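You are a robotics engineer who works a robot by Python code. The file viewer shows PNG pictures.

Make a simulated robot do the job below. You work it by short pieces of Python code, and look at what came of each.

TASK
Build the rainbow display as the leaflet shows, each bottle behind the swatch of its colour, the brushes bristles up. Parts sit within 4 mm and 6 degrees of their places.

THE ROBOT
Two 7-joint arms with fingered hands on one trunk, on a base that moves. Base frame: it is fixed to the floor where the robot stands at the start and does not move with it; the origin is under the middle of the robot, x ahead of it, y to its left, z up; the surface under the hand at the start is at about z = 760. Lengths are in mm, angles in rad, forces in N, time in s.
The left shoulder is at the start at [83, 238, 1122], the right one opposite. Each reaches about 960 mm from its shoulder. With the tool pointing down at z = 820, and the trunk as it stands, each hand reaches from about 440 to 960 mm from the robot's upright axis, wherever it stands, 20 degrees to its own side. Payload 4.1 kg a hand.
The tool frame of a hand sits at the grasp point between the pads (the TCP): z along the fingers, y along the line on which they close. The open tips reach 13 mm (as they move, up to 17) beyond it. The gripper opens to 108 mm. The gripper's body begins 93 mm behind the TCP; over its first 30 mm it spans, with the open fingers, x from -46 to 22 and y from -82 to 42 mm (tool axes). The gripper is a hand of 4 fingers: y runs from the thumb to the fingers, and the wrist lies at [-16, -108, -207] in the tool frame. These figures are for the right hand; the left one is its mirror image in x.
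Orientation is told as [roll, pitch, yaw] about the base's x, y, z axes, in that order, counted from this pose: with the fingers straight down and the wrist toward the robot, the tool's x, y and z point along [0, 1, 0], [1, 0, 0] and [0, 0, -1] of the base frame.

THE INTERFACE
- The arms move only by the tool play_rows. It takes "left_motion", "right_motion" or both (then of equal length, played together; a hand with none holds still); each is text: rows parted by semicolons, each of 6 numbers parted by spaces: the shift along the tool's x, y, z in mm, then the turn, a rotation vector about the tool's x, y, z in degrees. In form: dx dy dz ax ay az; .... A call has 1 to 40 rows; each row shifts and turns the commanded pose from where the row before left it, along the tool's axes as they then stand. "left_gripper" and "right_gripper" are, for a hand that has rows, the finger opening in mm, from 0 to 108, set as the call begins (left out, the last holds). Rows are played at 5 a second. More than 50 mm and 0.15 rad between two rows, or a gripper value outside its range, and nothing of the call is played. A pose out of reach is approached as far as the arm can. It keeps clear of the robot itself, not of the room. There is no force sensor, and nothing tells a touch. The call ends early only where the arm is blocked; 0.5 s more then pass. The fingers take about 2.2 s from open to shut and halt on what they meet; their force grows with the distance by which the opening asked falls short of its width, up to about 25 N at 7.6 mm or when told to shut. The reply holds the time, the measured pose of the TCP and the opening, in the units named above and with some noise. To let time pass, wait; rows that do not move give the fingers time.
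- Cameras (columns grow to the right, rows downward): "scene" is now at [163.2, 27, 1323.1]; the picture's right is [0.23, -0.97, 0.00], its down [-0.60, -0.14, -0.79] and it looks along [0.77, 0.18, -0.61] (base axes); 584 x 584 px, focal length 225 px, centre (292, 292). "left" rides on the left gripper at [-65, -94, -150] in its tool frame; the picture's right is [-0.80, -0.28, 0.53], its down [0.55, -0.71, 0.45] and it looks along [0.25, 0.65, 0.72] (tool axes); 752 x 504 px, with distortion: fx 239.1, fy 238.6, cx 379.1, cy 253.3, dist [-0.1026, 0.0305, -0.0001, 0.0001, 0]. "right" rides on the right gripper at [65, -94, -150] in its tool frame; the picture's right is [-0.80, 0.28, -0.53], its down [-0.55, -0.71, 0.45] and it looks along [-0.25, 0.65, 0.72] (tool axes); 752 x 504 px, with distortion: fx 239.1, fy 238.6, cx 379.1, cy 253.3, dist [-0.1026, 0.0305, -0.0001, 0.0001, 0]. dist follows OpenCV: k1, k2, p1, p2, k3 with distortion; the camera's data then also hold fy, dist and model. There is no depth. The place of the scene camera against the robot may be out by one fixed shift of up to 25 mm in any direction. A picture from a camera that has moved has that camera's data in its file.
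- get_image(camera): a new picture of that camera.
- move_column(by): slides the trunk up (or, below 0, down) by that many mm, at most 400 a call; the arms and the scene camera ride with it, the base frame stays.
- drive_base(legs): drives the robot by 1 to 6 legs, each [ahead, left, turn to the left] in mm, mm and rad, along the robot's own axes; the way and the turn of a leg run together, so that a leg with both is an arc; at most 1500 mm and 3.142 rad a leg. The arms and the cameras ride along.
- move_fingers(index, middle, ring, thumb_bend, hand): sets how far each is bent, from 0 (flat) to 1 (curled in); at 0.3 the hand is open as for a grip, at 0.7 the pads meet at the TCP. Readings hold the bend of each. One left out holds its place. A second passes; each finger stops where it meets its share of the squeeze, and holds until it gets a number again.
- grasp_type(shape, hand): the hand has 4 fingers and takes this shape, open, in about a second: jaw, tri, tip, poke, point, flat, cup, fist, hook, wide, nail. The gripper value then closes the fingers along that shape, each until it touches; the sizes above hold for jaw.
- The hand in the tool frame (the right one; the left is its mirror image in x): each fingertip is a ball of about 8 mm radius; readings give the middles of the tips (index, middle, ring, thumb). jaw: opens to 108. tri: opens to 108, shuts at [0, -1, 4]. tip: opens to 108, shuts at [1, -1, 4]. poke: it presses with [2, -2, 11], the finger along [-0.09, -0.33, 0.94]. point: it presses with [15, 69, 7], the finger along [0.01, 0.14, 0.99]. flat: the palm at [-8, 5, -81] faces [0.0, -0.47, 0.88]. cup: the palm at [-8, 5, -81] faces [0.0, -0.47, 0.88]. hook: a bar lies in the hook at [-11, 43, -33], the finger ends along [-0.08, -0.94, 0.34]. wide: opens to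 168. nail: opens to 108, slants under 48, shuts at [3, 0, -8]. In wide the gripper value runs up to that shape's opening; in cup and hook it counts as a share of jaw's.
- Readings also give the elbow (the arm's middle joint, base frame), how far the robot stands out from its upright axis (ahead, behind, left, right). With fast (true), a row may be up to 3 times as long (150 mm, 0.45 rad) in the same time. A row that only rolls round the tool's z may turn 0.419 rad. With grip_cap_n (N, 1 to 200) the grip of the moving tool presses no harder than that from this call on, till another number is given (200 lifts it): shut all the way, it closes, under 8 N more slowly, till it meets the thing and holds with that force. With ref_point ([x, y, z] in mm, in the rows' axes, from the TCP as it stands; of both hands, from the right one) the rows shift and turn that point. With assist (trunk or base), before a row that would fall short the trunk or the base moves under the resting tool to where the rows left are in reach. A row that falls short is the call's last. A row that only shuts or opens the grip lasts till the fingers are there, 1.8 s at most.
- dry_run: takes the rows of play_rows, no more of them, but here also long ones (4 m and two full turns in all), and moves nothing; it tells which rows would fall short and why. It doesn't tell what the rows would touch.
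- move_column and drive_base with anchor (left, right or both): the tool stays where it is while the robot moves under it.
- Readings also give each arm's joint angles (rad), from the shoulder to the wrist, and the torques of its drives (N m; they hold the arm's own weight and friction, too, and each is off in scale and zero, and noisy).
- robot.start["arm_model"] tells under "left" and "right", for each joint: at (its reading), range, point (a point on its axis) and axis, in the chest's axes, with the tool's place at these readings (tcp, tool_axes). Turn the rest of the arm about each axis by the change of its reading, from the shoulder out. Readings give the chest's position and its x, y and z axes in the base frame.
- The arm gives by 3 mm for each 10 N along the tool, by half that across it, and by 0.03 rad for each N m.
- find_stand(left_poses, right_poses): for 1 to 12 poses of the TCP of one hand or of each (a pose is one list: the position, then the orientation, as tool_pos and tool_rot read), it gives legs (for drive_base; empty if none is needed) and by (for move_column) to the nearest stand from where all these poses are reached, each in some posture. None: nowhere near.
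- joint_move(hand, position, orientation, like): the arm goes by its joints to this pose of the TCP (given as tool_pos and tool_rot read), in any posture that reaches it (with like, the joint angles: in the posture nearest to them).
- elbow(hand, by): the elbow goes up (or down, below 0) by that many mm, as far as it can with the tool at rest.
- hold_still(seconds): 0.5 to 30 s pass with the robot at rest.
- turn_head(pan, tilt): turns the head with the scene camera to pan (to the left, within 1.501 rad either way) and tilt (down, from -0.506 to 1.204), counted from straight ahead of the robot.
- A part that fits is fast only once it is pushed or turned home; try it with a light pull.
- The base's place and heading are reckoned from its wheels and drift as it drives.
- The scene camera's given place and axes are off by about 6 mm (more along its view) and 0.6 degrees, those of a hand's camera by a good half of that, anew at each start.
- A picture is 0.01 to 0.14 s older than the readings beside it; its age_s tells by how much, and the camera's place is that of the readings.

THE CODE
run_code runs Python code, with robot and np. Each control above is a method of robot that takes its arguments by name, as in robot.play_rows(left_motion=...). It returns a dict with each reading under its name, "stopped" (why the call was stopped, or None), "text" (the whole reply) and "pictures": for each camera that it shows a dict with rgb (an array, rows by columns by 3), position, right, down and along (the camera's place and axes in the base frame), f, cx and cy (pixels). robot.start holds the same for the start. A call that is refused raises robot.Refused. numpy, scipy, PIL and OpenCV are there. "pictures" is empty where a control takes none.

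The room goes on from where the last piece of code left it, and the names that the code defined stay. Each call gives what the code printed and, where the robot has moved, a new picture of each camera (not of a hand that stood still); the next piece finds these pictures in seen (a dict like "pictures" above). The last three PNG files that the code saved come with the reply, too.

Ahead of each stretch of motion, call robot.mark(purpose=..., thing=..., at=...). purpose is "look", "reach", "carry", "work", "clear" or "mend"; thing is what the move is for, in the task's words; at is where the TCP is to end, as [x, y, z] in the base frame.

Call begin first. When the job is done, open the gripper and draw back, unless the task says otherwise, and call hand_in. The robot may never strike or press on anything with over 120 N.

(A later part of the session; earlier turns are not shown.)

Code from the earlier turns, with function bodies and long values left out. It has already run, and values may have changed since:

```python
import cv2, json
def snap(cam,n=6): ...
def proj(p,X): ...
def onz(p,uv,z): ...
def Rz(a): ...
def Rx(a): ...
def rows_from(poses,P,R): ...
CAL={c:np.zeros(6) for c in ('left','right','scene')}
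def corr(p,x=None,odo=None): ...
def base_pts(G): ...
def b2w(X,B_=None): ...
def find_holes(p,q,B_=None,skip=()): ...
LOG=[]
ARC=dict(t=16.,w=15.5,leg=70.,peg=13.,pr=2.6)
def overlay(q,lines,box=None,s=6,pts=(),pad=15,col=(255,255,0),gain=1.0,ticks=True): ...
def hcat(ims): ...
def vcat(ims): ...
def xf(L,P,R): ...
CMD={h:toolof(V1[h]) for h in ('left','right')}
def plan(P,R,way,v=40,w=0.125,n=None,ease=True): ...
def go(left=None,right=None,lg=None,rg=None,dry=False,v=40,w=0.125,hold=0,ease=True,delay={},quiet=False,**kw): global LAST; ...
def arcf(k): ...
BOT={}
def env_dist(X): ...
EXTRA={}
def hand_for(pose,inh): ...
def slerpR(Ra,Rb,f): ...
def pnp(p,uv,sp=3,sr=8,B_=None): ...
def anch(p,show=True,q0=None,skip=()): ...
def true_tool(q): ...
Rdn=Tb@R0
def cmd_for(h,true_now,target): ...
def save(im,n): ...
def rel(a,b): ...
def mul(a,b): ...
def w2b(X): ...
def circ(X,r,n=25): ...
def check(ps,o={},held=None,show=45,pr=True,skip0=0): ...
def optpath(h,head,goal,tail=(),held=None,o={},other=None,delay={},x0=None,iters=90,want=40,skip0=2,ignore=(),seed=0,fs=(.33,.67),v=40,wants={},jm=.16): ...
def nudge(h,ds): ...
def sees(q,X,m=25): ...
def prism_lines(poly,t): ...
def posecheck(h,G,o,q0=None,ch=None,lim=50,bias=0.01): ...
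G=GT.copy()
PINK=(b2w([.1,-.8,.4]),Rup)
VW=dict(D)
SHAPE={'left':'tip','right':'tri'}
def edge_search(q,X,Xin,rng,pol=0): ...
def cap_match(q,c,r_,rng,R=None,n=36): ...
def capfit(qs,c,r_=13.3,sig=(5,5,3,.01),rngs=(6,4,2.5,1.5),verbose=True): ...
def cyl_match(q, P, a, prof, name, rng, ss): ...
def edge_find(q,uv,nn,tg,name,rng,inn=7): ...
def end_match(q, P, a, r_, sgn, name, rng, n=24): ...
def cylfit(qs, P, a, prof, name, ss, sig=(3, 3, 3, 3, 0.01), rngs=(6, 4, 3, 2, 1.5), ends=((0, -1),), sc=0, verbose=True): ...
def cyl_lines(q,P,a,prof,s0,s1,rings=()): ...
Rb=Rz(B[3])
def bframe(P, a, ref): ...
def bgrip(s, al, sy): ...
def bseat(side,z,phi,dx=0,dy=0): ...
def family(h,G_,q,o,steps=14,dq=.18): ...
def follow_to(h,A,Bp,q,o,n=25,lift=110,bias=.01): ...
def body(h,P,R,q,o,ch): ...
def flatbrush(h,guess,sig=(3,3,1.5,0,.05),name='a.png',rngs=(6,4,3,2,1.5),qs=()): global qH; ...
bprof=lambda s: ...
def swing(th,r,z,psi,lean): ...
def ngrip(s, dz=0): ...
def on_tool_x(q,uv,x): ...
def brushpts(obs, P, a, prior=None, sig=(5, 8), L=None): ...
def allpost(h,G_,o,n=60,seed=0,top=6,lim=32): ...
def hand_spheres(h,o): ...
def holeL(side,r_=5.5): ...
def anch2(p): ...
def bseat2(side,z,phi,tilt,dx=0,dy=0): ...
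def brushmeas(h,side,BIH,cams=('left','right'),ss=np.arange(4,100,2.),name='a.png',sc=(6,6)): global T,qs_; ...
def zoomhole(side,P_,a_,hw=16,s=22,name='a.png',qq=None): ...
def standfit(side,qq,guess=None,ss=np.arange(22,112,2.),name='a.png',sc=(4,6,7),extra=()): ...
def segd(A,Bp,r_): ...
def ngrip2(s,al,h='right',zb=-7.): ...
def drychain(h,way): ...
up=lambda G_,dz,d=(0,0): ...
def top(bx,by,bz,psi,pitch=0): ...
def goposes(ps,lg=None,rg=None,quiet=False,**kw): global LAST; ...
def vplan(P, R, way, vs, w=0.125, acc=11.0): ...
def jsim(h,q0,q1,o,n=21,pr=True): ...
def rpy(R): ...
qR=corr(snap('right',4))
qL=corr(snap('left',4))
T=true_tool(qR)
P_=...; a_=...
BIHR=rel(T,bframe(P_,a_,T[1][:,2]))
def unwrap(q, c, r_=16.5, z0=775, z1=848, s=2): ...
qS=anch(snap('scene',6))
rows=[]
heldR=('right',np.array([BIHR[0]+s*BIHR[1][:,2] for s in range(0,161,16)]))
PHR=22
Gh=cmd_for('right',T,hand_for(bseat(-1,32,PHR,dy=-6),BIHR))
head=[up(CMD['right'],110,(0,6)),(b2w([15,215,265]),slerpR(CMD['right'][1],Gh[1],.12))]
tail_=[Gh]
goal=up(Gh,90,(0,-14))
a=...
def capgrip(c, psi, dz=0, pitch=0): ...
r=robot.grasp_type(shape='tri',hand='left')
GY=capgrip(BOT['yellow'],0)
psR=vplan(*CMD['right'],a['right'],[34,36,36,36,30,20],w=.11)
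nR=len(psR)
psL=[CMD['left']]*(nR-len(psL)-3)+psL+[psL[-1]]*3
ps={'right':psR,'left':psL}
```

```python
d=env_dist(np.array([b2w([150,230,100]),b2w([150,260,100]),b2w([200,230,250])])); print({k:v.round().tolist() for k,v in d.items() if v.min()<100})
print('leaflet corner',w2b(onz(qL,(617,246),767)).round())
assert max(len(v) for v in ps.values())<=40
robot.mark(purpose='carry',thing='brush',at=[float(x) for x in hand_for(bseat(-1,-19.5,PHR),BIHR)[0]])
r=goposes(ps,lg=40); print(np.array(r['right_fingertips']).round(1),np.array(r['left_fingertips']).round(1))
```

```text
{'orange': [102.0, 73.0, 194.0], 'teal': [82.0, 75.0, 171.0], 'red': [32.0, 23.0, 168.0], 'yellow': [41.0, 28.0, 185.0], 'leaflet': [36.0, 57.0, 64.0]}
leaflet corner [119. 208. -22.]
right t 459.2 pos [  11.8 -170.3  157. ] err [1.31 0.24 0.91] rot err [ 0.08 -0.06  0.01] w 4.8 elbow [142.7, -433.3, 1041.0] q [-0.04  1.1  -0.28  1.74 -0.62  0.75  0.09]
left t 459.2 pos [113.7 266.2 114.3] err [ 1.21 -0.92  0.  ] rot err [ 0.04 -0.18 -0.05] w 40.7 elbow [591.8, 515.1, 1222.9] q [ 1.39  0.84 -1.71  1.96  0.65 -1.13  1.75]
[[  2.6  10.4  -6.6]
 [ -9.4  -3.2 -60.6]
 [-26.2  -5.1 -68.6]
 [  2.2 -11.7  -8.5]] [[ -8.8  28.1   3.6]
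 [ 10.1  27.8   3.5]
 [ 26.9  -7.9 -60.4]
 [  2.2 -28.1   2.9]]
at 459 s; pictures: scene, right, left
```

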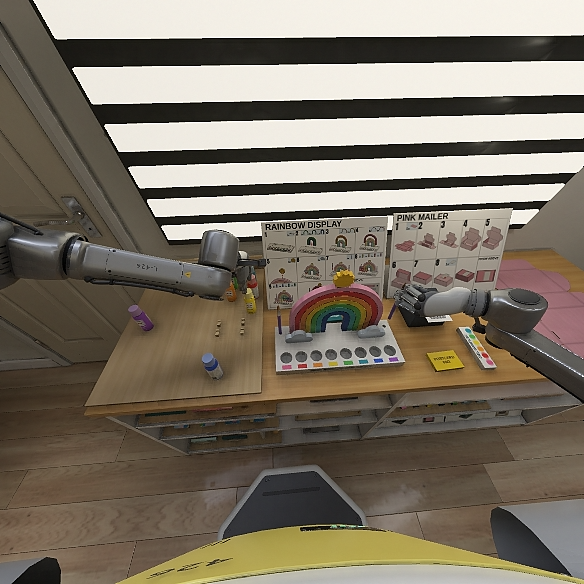

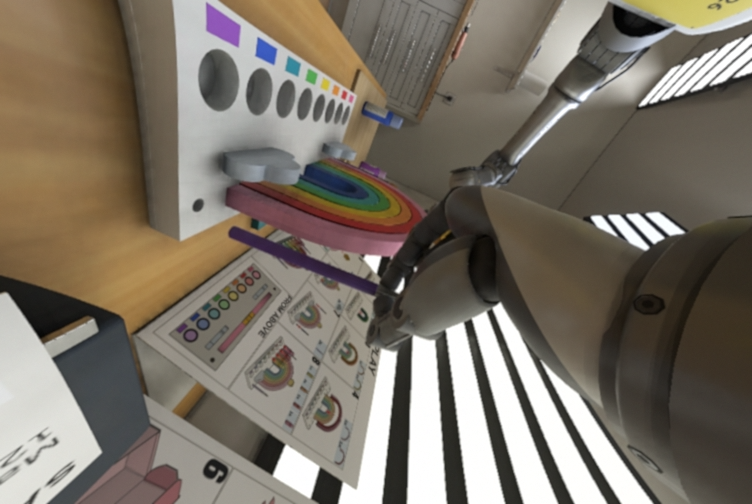

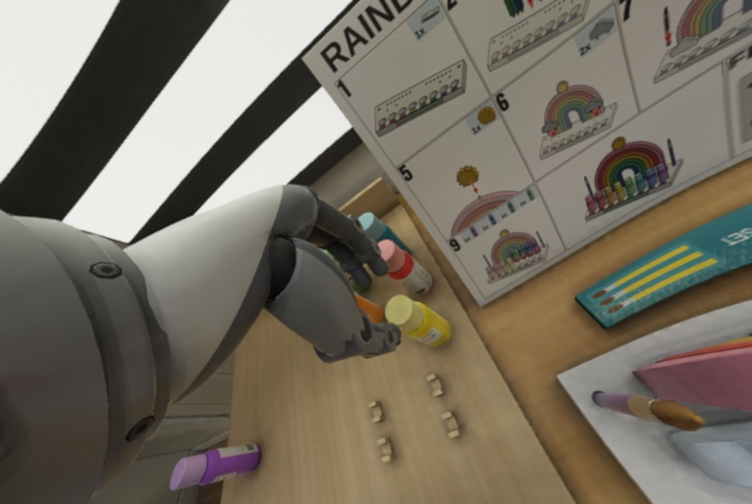

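```python
pR=snap('right',4); qR=anch(pR); qS=anch(snap('scene',6)); print(list(qR.get('uv',{})),list(qS.get('uv',{})))
T=true_tool(qR); Bh=mul(T,BIHR)
P_,a_=cylfit([qR,qS],Bh[0],Bh[1][:,2],lambda s:4.65+0*s,'brush',np.arange(4,112,2.),sig=(1.2,1,6,0,.2),rngs=(6,4,3,2,1.5),sc=123,ends=((0,-1),))
print('butt',w2b(P_).round(1),'axis',(Rb.T@a_).round(3).tolist(),'in hand',((P_+123*a_-T[0])@T[1]).round(1),(a_@T[1]).round(3).tolist())
save(hcat([overlay(q,cyl_lines(q,P_,a_,lambda s:4.55+0*s,0,160,(0,114,138,160))+holeL(-1),s=s_,gain=1.3,pad=15) for q,s_ in ((qR,4),(qS,9))]),'a.png')
qL=corr(snap('left',4)); TL=true_tool(qL); c=capfit([qL],BOT['yellow'],sig=(3,3,.3,.01)); print(w2b(c))
save(overlay(qL,[circ(c,13.3)] if False else [np.array([c+13.3*np.array([np.cos(t),np.sin(t),0]) for t in np.linspace(0,6.3,40)])],s=6,pad=60,gain=1.2),'b.png')
```

```text
right only 1 holes
scene 13 holes rms 0.04 shift [-0.12  0.14  0.01] [-0.69 -0.25 -0.39]
[] ['brR', 'b0', 's0', 'b1', 's1', 'b2', 's2', 'b3', 's3', 'b4', 's4', 'b5', 's6']
  brush n [105, 43] med 0.09 d [-0.6 -1.9 -1.3] [0.8 1.3] dr 0.00 sd [0.18 0.79 0.33] [0.57 0.13]
butt [   4.6 -174.9   30.7] axis [-0.015, 0.019, 1.0] in hand [ 4.3  1.6 -7.1] [-0.961, 0.032, -0.275]
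  cap [790.  174.1 872.6] r 13.30 n [34] med 0.14 d [-0.2 -0.8  0.1]
[113.31 266.2   83.4 ]
at 459 s; pictures: a.png, b.png
```

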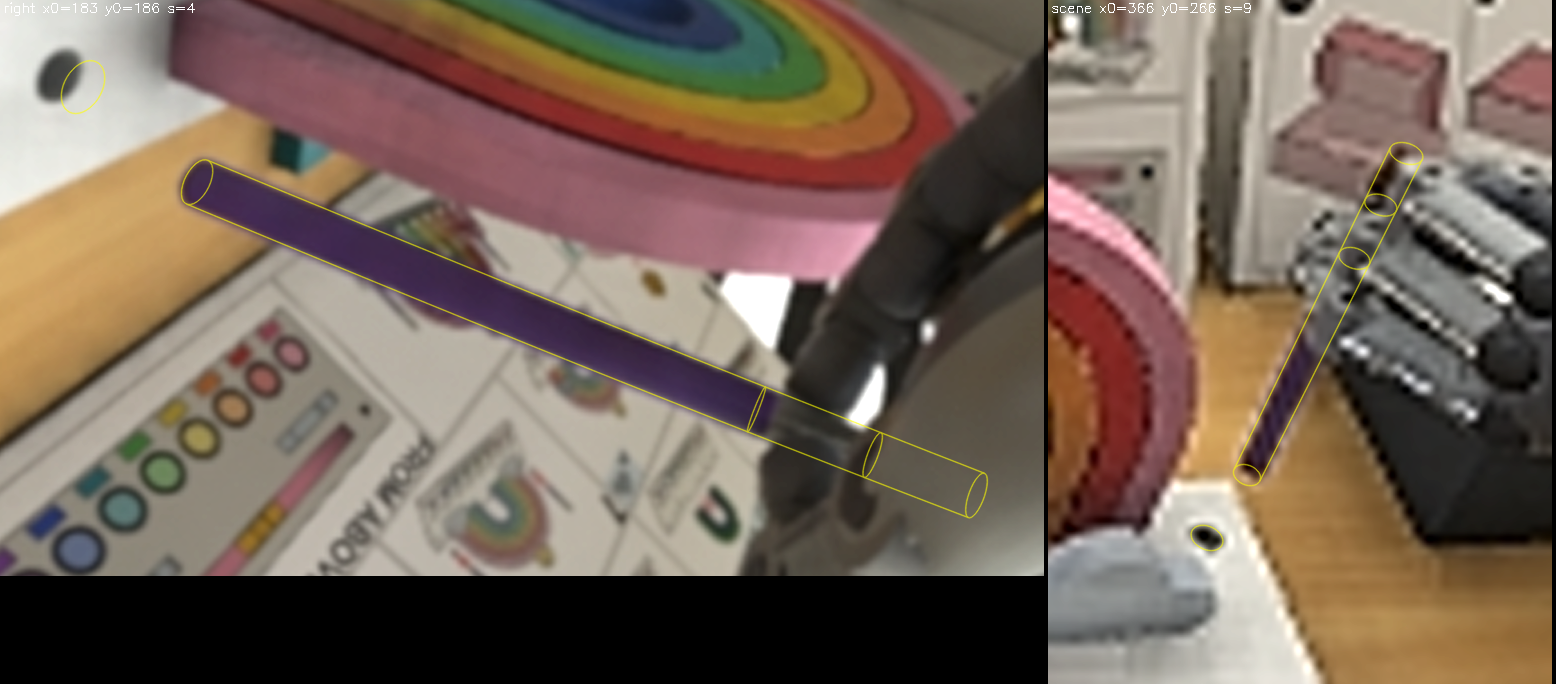

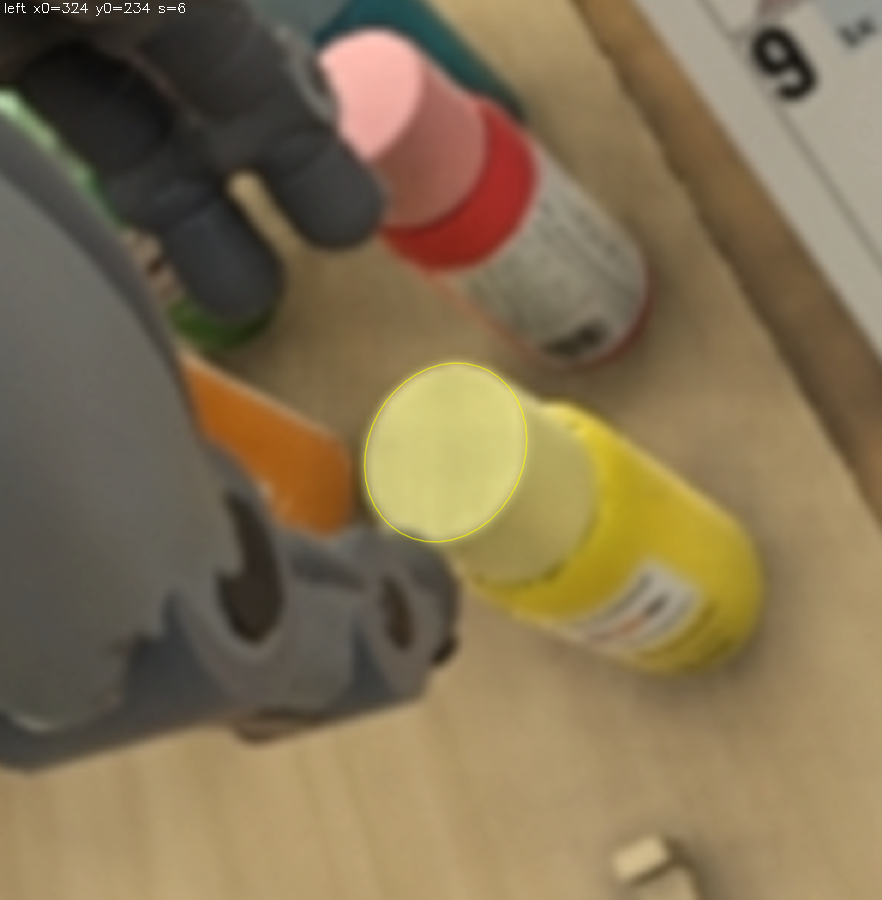

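```python
def anchx(p,seed):
    q,x,e=pnp(p,seed,3,8)
    for it in range(3):
        uv=find_holes(p,q); uv2=dict(seed); uv2.update(uv); q,x,e=pnp(p,uv2,3,8)
    q['dx']=x; q['uv']=uv2; print(p['cam'],list(uv),'rms %.2f'%e,'shift',(q['position']-corr(p)['position']).round(1),x[3:].round(1)); return q
qR=anchx(pR,{'brR':np.array([198,204.8]),'s7':np.array([223.5,22.5]),'s6':np.array([266,50.5]),'s5':np.array([293,66])})
bp=base_pts(G); th=np.linspace(0,2*np.pi,40)
rings=[np.array([b2w([-86+17.5*np.cos(t),(3.5-k)*44+17.5*np.sin(t),0]) for t in th]) for k in range(8)]
save(overlay(qR,rings+holeL(-1)+xf(prism_lines(arcf(6)(ARC),ARC['t']),*PINK),box=(160,0,440,270),s=4,pts=[b2w(bp['s%d'%k]) for k in range(8)]),'a.png')
```

```text
right ['brR', 'b1', 'b2', 'b3', 'b4', 's4', 'b5', 's5', 'b6', 's6', 'b7'] rms 0.97 shift [2.5 3.  1.7] [-2.5  2.2  0.9]
at 459 s; pictures: a.png
```

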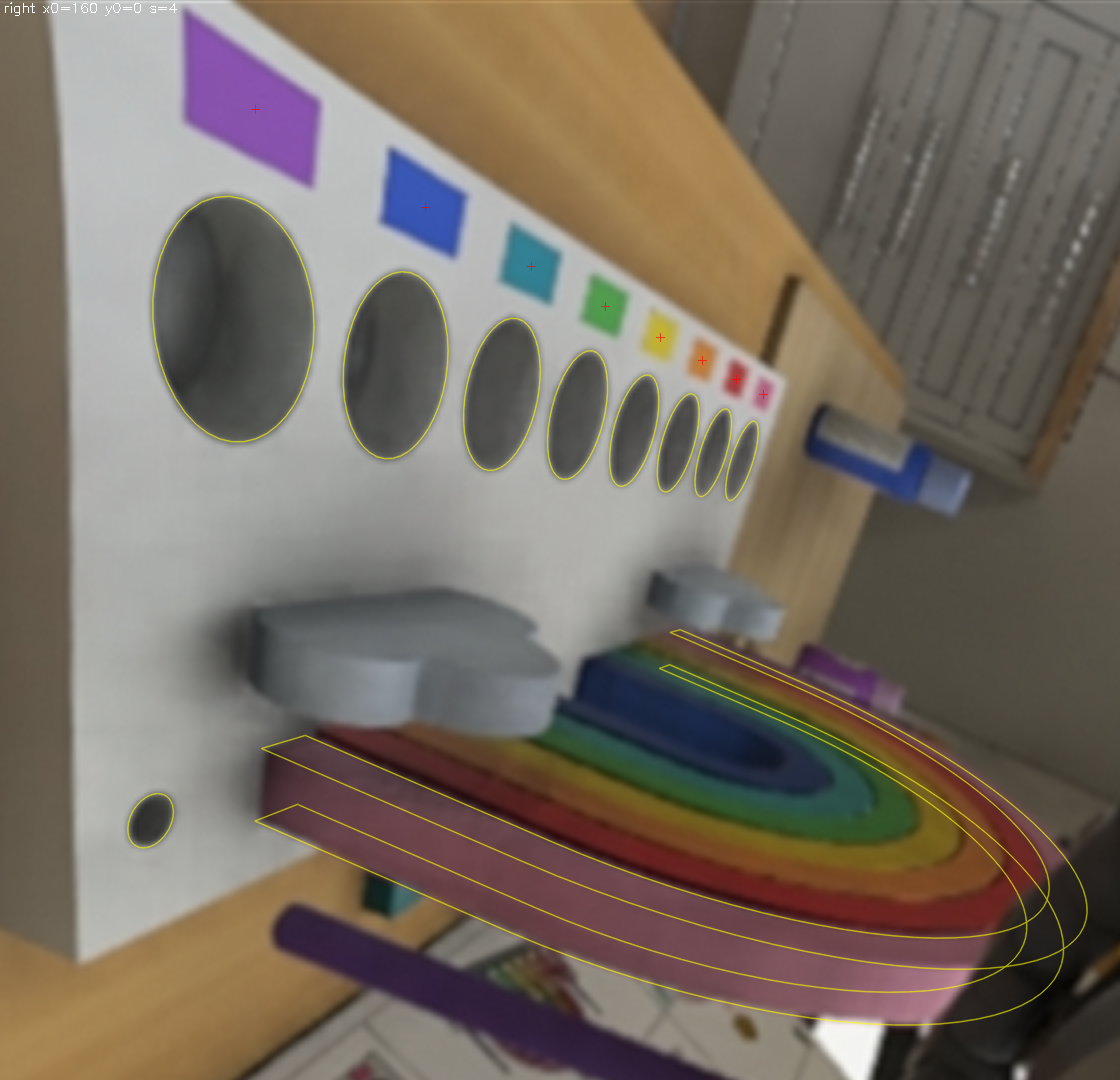

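```python
def anchq(p,x0=None,show=True):
    q=corr(p,CAL[p['cam']]+(np.zeros(6) if x0 is None else x0))
    for it in range(3):
        uv=find_holes(p,q)
        if len(uv)<3: print(p['cam'],'only',list(uv)); q['dx']=x0; return q
        q,x,e=pnp(p,uv,3,6)
    q['dx']=x; q['uv']=uv
    if show: print(p['cam'],list(uv),'rms %.2f'%e,'shift',(q['position']-corr(p)['position']).round(1),x[3:].round(1))
    return q
qR=anchq(pR,qR['dx']); T=true_tool(qR); Bh=mul(T,BIHR)
P_,a_=cylfit([qR,qS],Bh[0],Bh[1][:,2],lambda s:4.65+0*s,'brush',np.arange(4,112,2.),sig=(1.2,1,6,0,.2),rngs=(6,4,3,2,1.5),sc=123,ends=((0,-1),))
print('butt',w2b(P_).round(1),'axis',(Rb.T@a_).round(3).tolist(),'in hand',((P_+123*a_-T[0])@T[1]).round(1),(a_@T[1]).round(3).tolist())
BIHR=rel(T,bframe(P_,a_,T[1][:,2]))
Gs=hand_for(bseat(-1,4,PHR),BIHR); WR=cmd_for('right',T,Gs)
BOT['yellow']=c; GY=capgrip(c,0); WL=cmd_for('left',TL,GY)
posecheck('right',cmd_for('right',T,hand_for(bseat(-1,-20,PHR),BIHR)),20,lim=45); posecheck('left',WL,40,lim=30)
```

```text
right ['brR', 'b1', 'b2', 'b3', 'b4', 's4', 'b5', 's5', 'b6', 's6', 'b7'] rms 0.07 shift [1.8 2.8 1.8] [-3.8  3.4 -1.4]
  brush n [106, 43] med 0.08 d [-0.1  0.1  0.7] [1.7 1.1] dr -0.03 sd [0.18 0.81 0.31] [0.55 0.13]
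butt [   4.3 -175.    35.3] axis [-0.008, 0.029, 1.0] in hand [ 2.8  0.6 -9.3] [-0.964, 0.041, -0.262]
  q [-0.04  0.99 -0.33  1.64 -0.62  0.79 -0.  ] ep 0.0 elbow [ 143. -416. 1001.] {'blackbox': (43, 18), 'rainbow': (12, 1)}
  q [ 1.32  0.81 -1.73  1.89  0.58 -1.09  1.77] ep 0.0 elbow [ 591.  508. 1196.] {'red': (12, 1), 'yellow': (5, 0)}
at 459 s; pictures: none, as the robot has not moved
```

```python
psR=plan(*CMD['right'],[WR],v=7,w=.03); psL=plan(*CMD['left'],[up(WL,18),WL],v=9)
r=goposes({'right':psR,'left':psL}); print(np.array(r['right_fingertips']).round(1),np.array(r['left_fingertips']).round(1))
def rmeas(ends=True):
    global qR,qS,T,P_,a_,BIHR
    qR=anchq(snap('right',4),qR['dx']); qS=anch(snap('scene',8),show=False); T=true_tool(qR); Bh=mul(T,BIHR)
    P_,a_=cylfit([qR,qS],Bh[0],Bh[1][:,2],lambda s:4.62+0*s,'brush',np.arange(10,112,2.),sig=(.7,.5,2,0,.1),rngs=(4,3,2,1.5),sc=123,ends=((0,-1),) if ends else ())
    print('butt',w2b(P_).round(1),'axis',(Rb.T@a_).round(3).tolist(),'in hand',((P_+123*a_-T[0])@T[1]).round(1),(a_@T[1]).round(3).tolist(),'carried',w2b(Bh[0]).round(1))
    ims=[]
    for q,hw,s in ((qR,24,14),(qS,12,28)):
        c=proj(q,b2w([0,-168,5])).round().astype(int); ims.append(overlay(q,cyl_lines(q,P_,a_,lambda s:4.62+0*s,0,60,(0,))+holeL(-1),box=(c[0]-hw,c[1]-hw,c[0]+hw,c[1]+hw),s=s,gain=1.3))
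    save(hcat(ims),'a.png')
rmeas()
qL=corr(snap('left',4)); TL=true_tool(qL); print('cap in hand',((BOT['yellow']-TL[0])@TL[1]).round(1))
```

```text
right t 461.9 pos [   7.4 -166.7  125.3] err [0.08 0.57 0.48] rot err [-0.13 -0.    0.16] w 5.6 elbow [141.1, -421.0, 1014.7] q [-0.05  1.04 -0.3   1.7  -0.61  0.78  0.04]
left t 461.9 pos [113.5 265.9  77.6] err [ 1.67 -1.8   1.75] rot err [ 0.23 -0.18  0.37] w 40.7 elbow [591.2, 508.8, 1199.0] q [ 1.34  0.81 -1.74  1.91  0.59 -1.11  1.79]
[[  2.6  10.4  -6.6]
 [ -9.4  -3.2 -60.6]
 [-26.2  -5.1 -68.6]
 [  2.2 -11.7  -8.5]] [[ -8.8  28.1   3.6]
 [ 10.1  27.8   3.5]
 [ 26.9  -7.9 -60.4]
 [  2.2 -28.1   2.9]]
right ['b3', 'b4', 'b5', 's5', 'b6', 's6', 'b7'] rms 0.03 shift [3.3 1.6 2. ] [-4.7  4.5 -5.2]
  brush n [107, 61] med 0.07 d [0.2 0.4 0.3] [0.4 0.3] dr -0.00 sd [0.13 0.53 0.19] [0.34 0.1 ]
butt [   0.1 -170.1    4.5] axis [-0.004, 0.01, 1.0] in hand [ 2.6  0.4 -9.7] [-0.964, 0.049, -0.26] carried [   0.2 -168.8    4.2]
cap in hand [ 0.2  2.  -7.2]
at 462 s; pictures: scene, right, left, a.png
```

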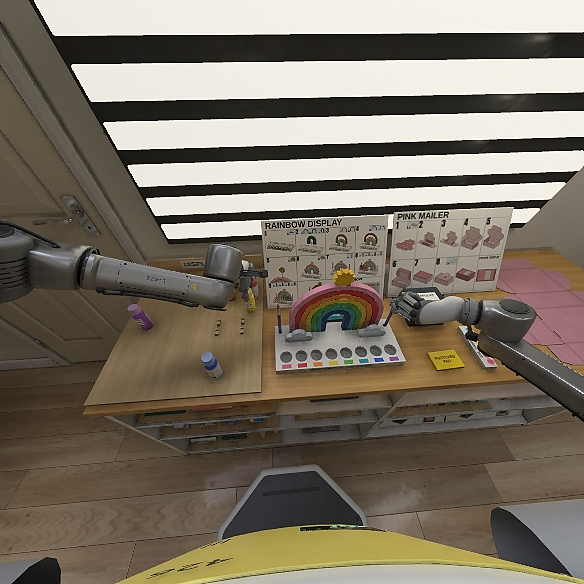

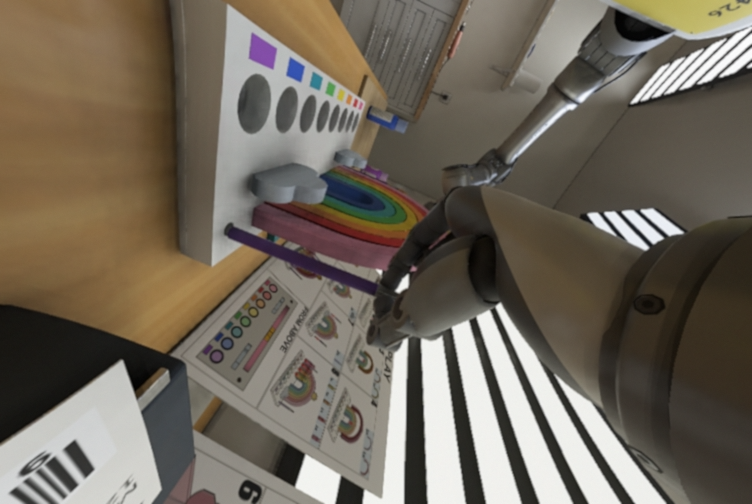

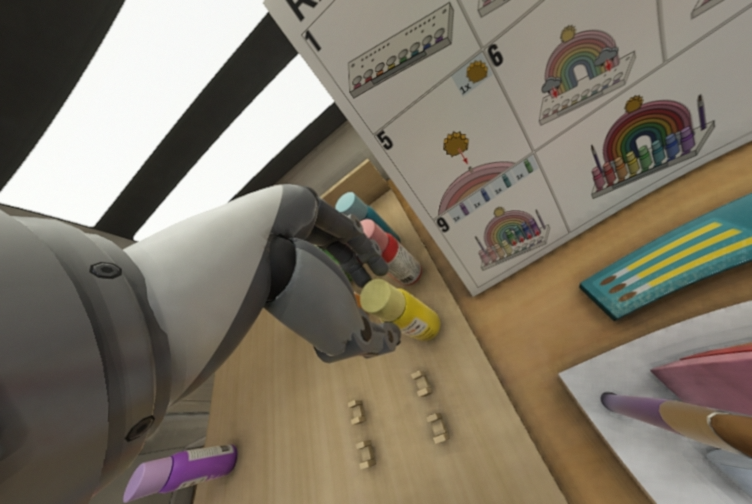

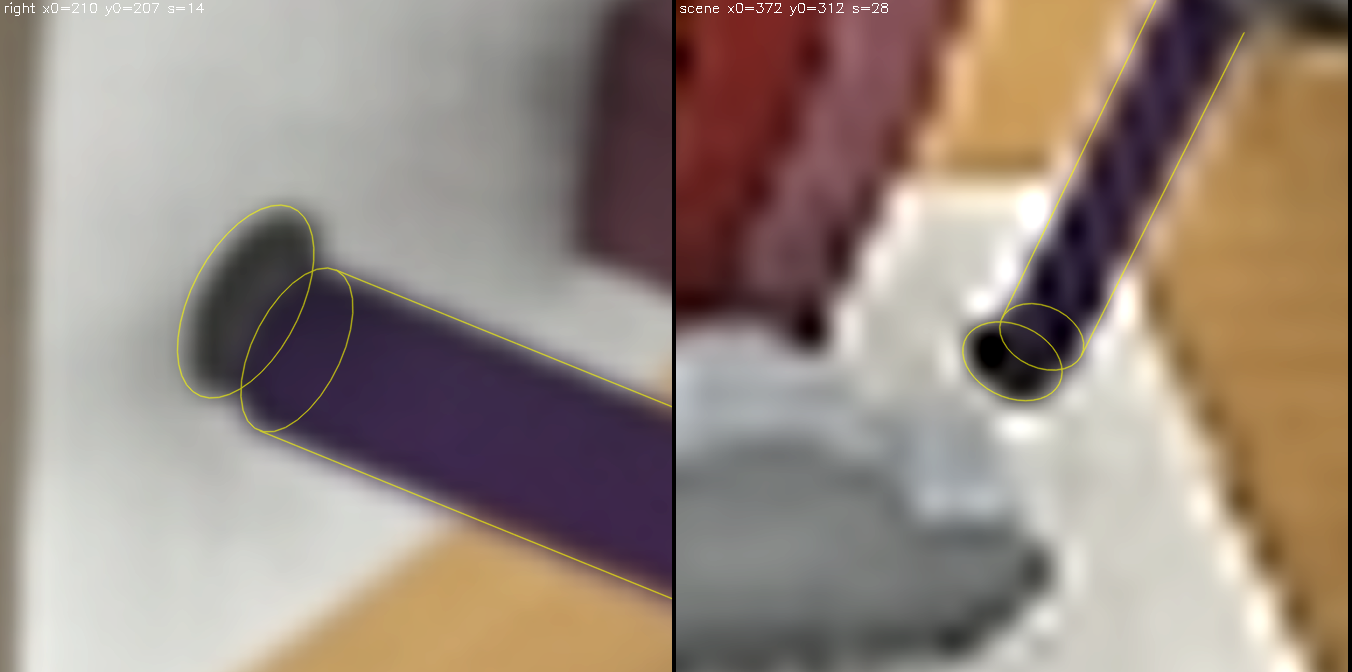

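```python
BIHR=rel(T,bframe(P_,a_,T[1][:,2]))
r=go(right=nudge('right',[(-0.1,1.7,-2.6)]),v=3); print(np.array(r['right_fingertips']).round(1),r['right_joint torques'])
rmeas()
H=b2w([0,-168,0])
for q in (qR,qS): print(q['cam'],proj(q,H).round(2),proj(q,P_).round(2),[ (proj(q,H+Rb@e)-proj(q,H)).round(2).tolist() for e in np.eye(3)])
```

```text
right t 463.0 pos [ 633.6 -242.6  911.2] err [-1.01 -0.13 -0.22] rot err [-0.07  0.01  0.16] w 5.0 elbow [138.2, -421.2, 1013.4] q [-0.05  1.04 -0.3   1.7  -0.61  0.78  0.04]
[[  2.6  10.4  -6.6]
 [ -9.4  -3.2 -60.6]
 [-26.2  -5.1 -68.6]
 [  2.2 -11.7  -8.5]] [9.54, 12.26, 9.58, 5.18, 1.22, 0.06, 0.08]
right ['b2', 'b3', 'b4', 'b5', 's5', 'b6', 's6', 'b7', 's7'] rms 0.03 shift [2.3 3.4 1.4] [-4.3  3.7 -6.2]
  brush n [107, 61] med 0.06 d [-0.1  0.1 -0.6] [-0.1 -0.1] dr -0.01 sd [0.13 0.54 0.19] [0.35 0.09]
butt [  -0.7 -168.6    0.8] axis [-0.004, 0.007, 1.0] in hand [ 3.2  0.3 -9.5] [-0.965, 0.047, -0.26] carried [  -0.6 -168.7    1.3]
right [230.21 231.63] [230.72 231.53] [[-0.1, 1.14], [0.87, -0.51], [1.23, 0.52]]
scene [384.01 324.86] [384.32 324.88] [[-0.11, -0.26], [-0.3, 0.02], [0.09, -0.18]]
at 463 s; pictures: scene, right, a.png
```

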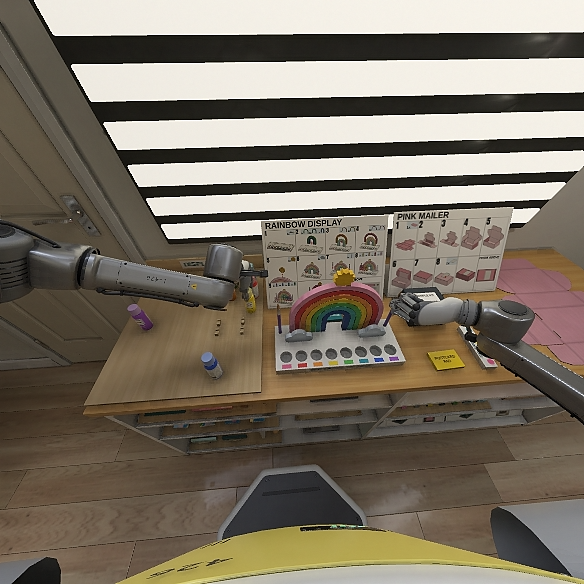

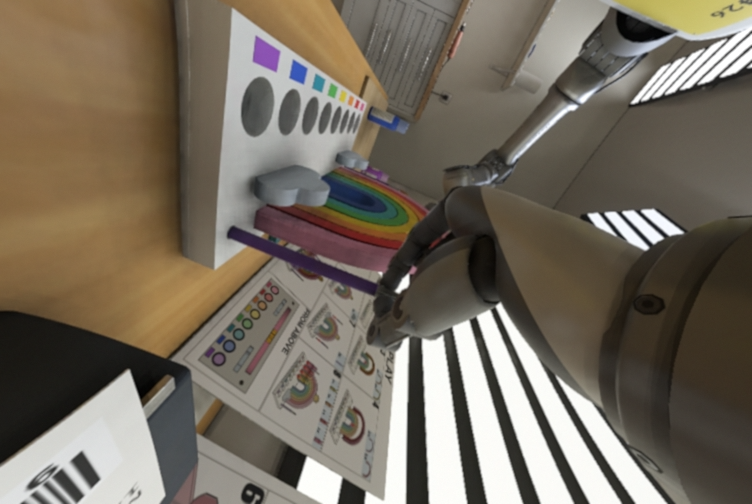

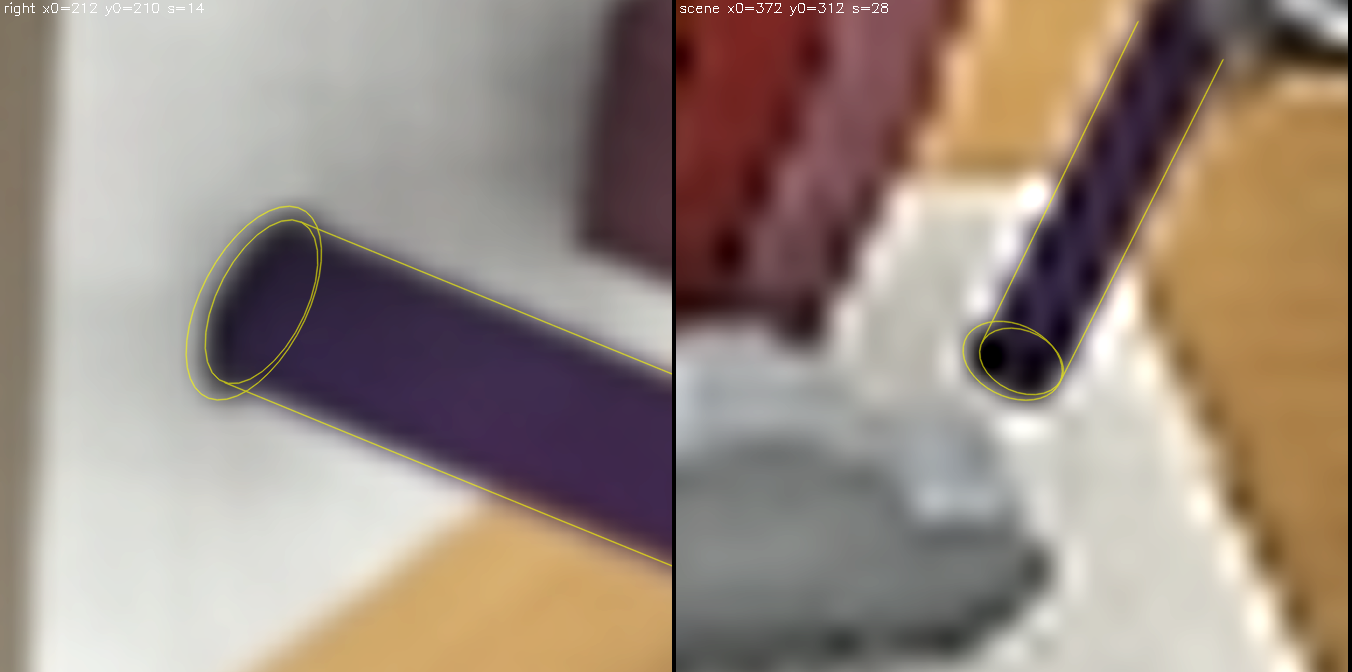

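```python
BIHR=rel(T,bframe(P_,a_,T[1][:,2]))
r=go(right=nudge('right',[(0.6,0.5,-1.2),(0.7,0.6,-7)]),v=2.5); print(np.array(r['right_fingertips']).round(1),r['right_joint torques'])
def ferr(q,P,a):
    # where the purple ends, along the brush
    ss=np.arange(100,126,.25); X=P+ss[:,None]*a; n=q['position']-X; n-=np.outer(n@a,a); n/=np.linalg.norm(n,axis=1)[:,None]; uv=proj(q,X+4.5*n).astype(np.float32)
    c=cv2.remap(q['rgb'].astype(np.float32),uv[None,:,0],uv[None,:,1],cv2.INTER_LINEAR)[0]; f=(c[:,2]-c[:,1])/(c.sum(1)+1); th=(f[:20].mean()+f[-12:].mean())/2
    return ss[np.argmax(f<th)]
f0=ferr(qR,P_,a_); rmeas(ends=False); Bh=mul(T,BIHR); print('ferrule edge before',f0,'now',ferr(qR,Bh[0],Bh[1][:,2]))
```

```text
right t 464.5 pos [ 635.4 -242.5  904.6] err [ 0.02 -0.55  0.18] rot err [-0.07  0.01  0.16] w 4.9 elbow [141.9, -419.2, 1009.1] q [-0.05  1.03 -0.31  1.68 -0.62  0.78  0.03]
[[  2.6  10.4  -6.6]
 [ -9.4  -3.2 -60.6]
 [-26.2  -5.1 -68.6]
 [  2.4  -9.5  -9. ]] [9.3, 12.81, 9.51, 6.27, 1.22, 0.0, -0.04]
right ['b4', 'b5', 's5', 'b6', 's6', 'b7', 's7'] rms 0.04 shift [3.  3.7 1.2] [-3.9  4.3 -5.6]
  brush n [99, 52] med 0.05 d [ 0.1 -0.  -0. ] [0. 0.] dr -0.00 sd [0.14 0.56 0.5 ] [0.37 0.1 ]
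butt [  -0.  -167.5   -6.4] axis [-0.005, 0.008, 1.0] in hand [ 3.2  0.4 -9.6] [-0.964, 0.048, -0.26] carried [   0.1 -167.5   -6.4]
ferrule edge before 114.5 now 114.5
at 464 s; pictures: scene, right, a.png
```

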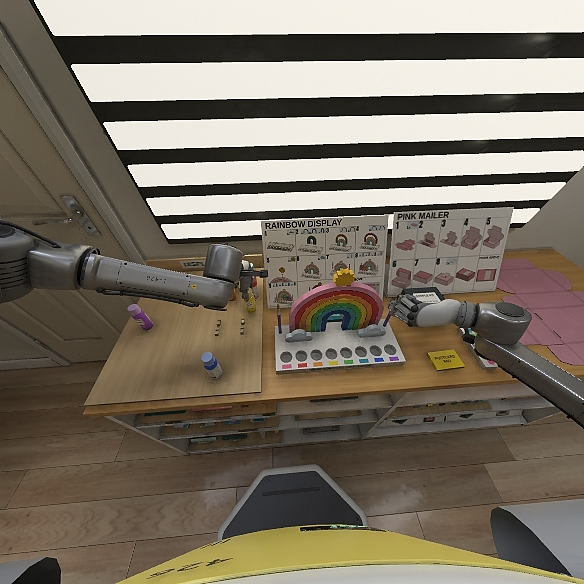

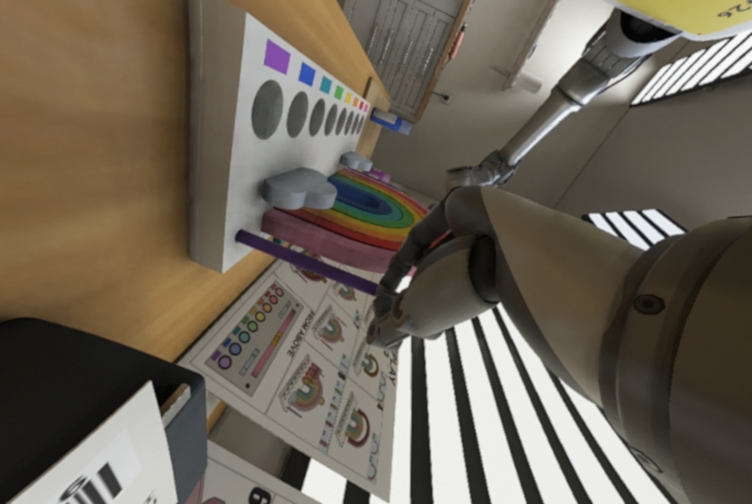

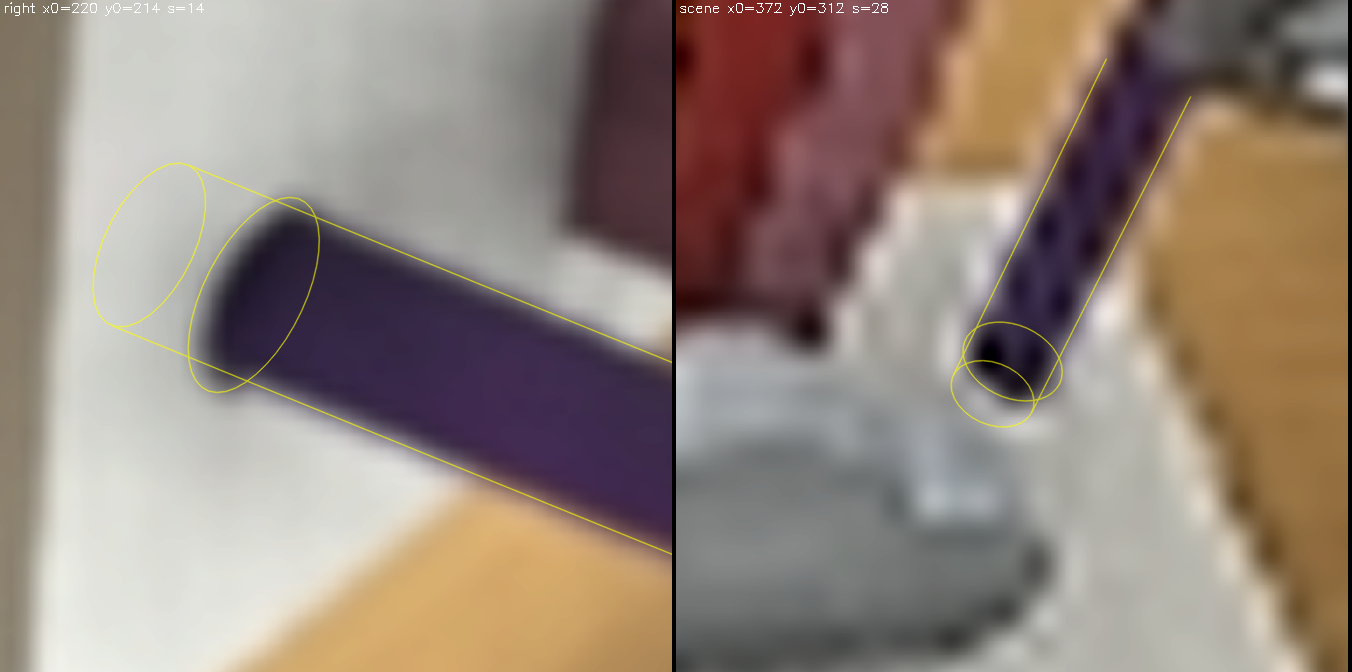

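```python
BIHR=rel(T,bframe(P_,a_,T[1][:,2]))
r=go(right=nudge('right',[(0.2,-0.9,-13.2)]),v=3.5); print(np.array(r['right_fingertips']).round(1),r['right_joint torques'])
rmeas(ends=False); Bh=mul(T,BIHR); print('ferrule edge now',ferr(qR,Bh[0],Bh[1][:,2]))
```

```text
right t 466.2 pos [ 635.7 -243.5  892.1] err [ 0.23 -0.63  0.88] rot err [-0.07  0.01  0.16] w 4.4 elbow [142.0, -414.1, 1002.7] q [-0.04  1.01 -0.32  1.65 -0.62  0.79  0.  ]
[[  2.6  10.4  -6.6]
 [ -9.4  -3.2 -60.6]
 [-26.2  -5.1 -68.6]
 [  2.4  -9.5  -9. ]] [10.29, 12.17, 9.12, 6.5, 1.02, 0.08, 0.23]
right ['b4', 'b5', 's5', 'b6', 's6', 'b7', 's7'] rms 0.04 shift [3.5 2.  1.3] [-4.2  3.8 -4.8]
  brush n [90, 45] med 0.06 d [-0.1  0.1 -0. ] [-0.4  0. ] dr -0.01 sd [0.15 0.59 0.5 ] [0.41 0.11]
butt [   0.5 -168.7  -19.3] axis [-0.006, 0.001, 1.0] in hand [ 3.2  0.2 -9.7] [-0.963, 0.043, -0.264] carried [   0.2 -169.2  -19.3]
ferrule edge now 114.75
at 466 s; pictures: scene, right, a.png
```

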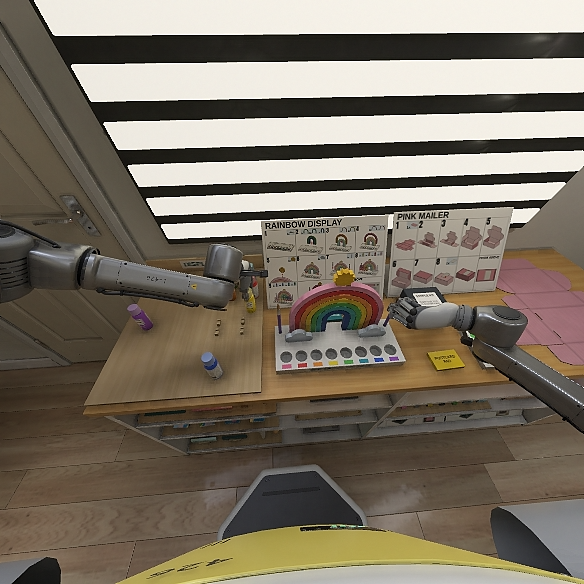

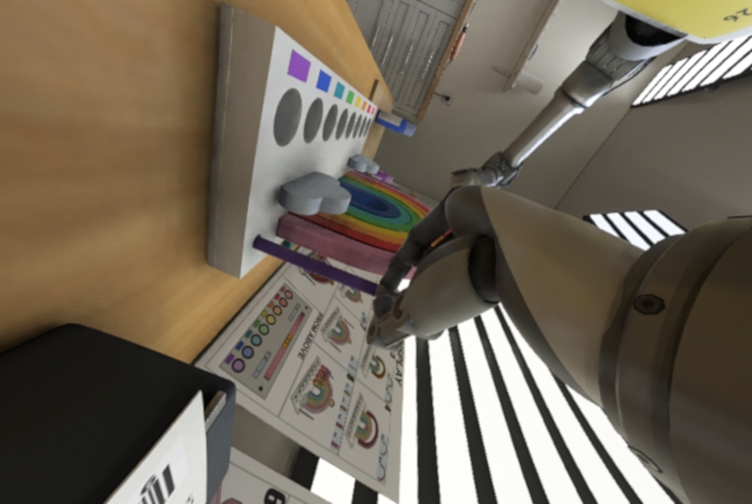

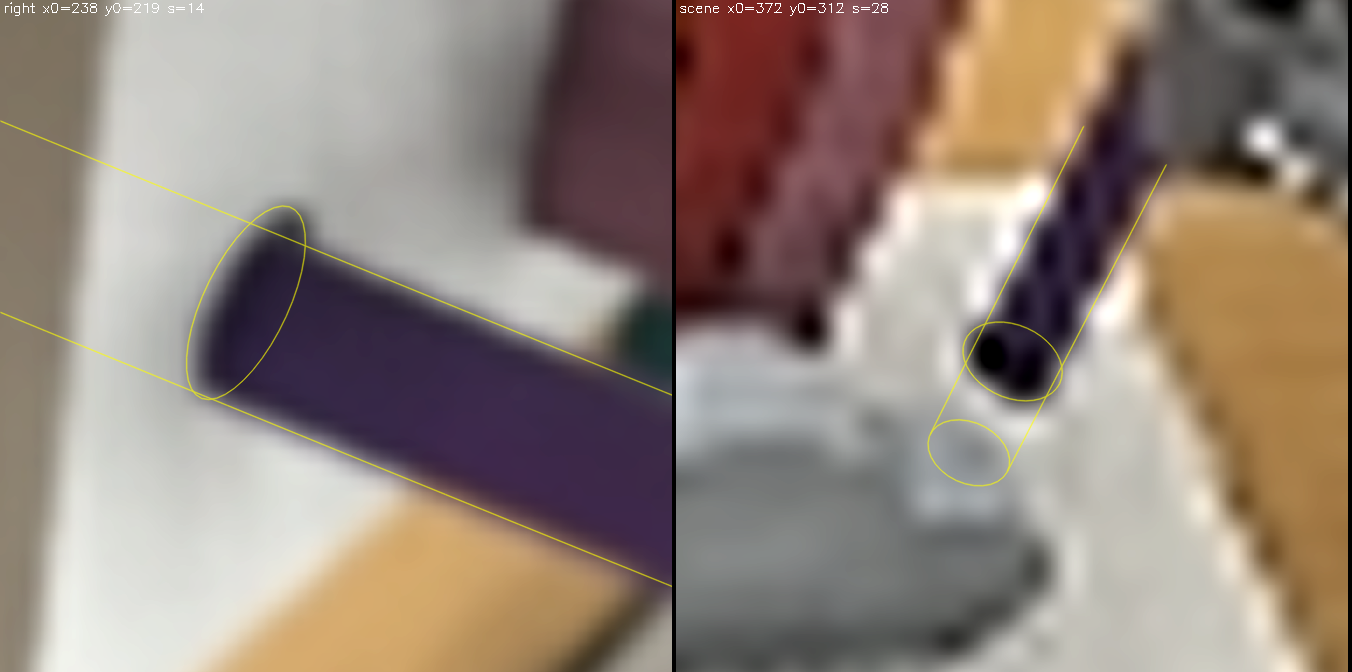

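```python
robot.mark(purpose='clear',thing='brush',at=[float(x) for x in CMD['right'][0]-40*CMD['right'][1][:,2]])
r=go(right=[],rg=21,hold=5); print(np.array(r['right_fingertips']).round(1),r['right_joint torques'])
qR=anchq(snap('right',4),qR['dx']); qS=anch(snap('scene',8),show=False); T=true_tool(qR)
P_,a_=standfit(-1,[qR,qS],sc=(5,9)); print('ferrule',ferr(qR,P_,a_),'in hand',((P_+123*a_-T[0])@T[1]).round(1))
```

```text
right t 468.5 pos [ 635.7 -243.6  892. ] err [ 0.23 -0.73  0.78] rot err [-0.07  0.01  0.16] w 20.4 elbow [142.0, -414.1, 1002.7] q [-0.04  1.01 -0.32  1.65 -0.62  0.79  0.  ]
[[  2.2  19.2  -7.2]
 [ -9.1  -4.2 -51. ]
 [-26.8  -7.8 -60.1]
 [ -0.8 -19.1  -9.1]] [9.32, 12.52, 10.72, 5.59, 1.16, 0.22, 0.14]
right ['b4', 'b5', 's5', 'b6', 's6', 'b7', 's7'] rms 0.03 shift [3.5 1.9 1.5] [-3.9  4.  -5.4]
  brush n [88, 31] med 0.08 d [-0.8  0.1  0. ] [-0.6  0.5] dr 0.03 sd [0.12 0.43 0.3 ] [0.93 0.21]
butt [   0.8 -168.3  -19.5] axis [-0.012, -0.007, 1.0] tilt 0.8
ferrule 115.0 in hand [  3.6  -0.1 -10.1]
at 469 s; pictures: scene, right, a.png
```

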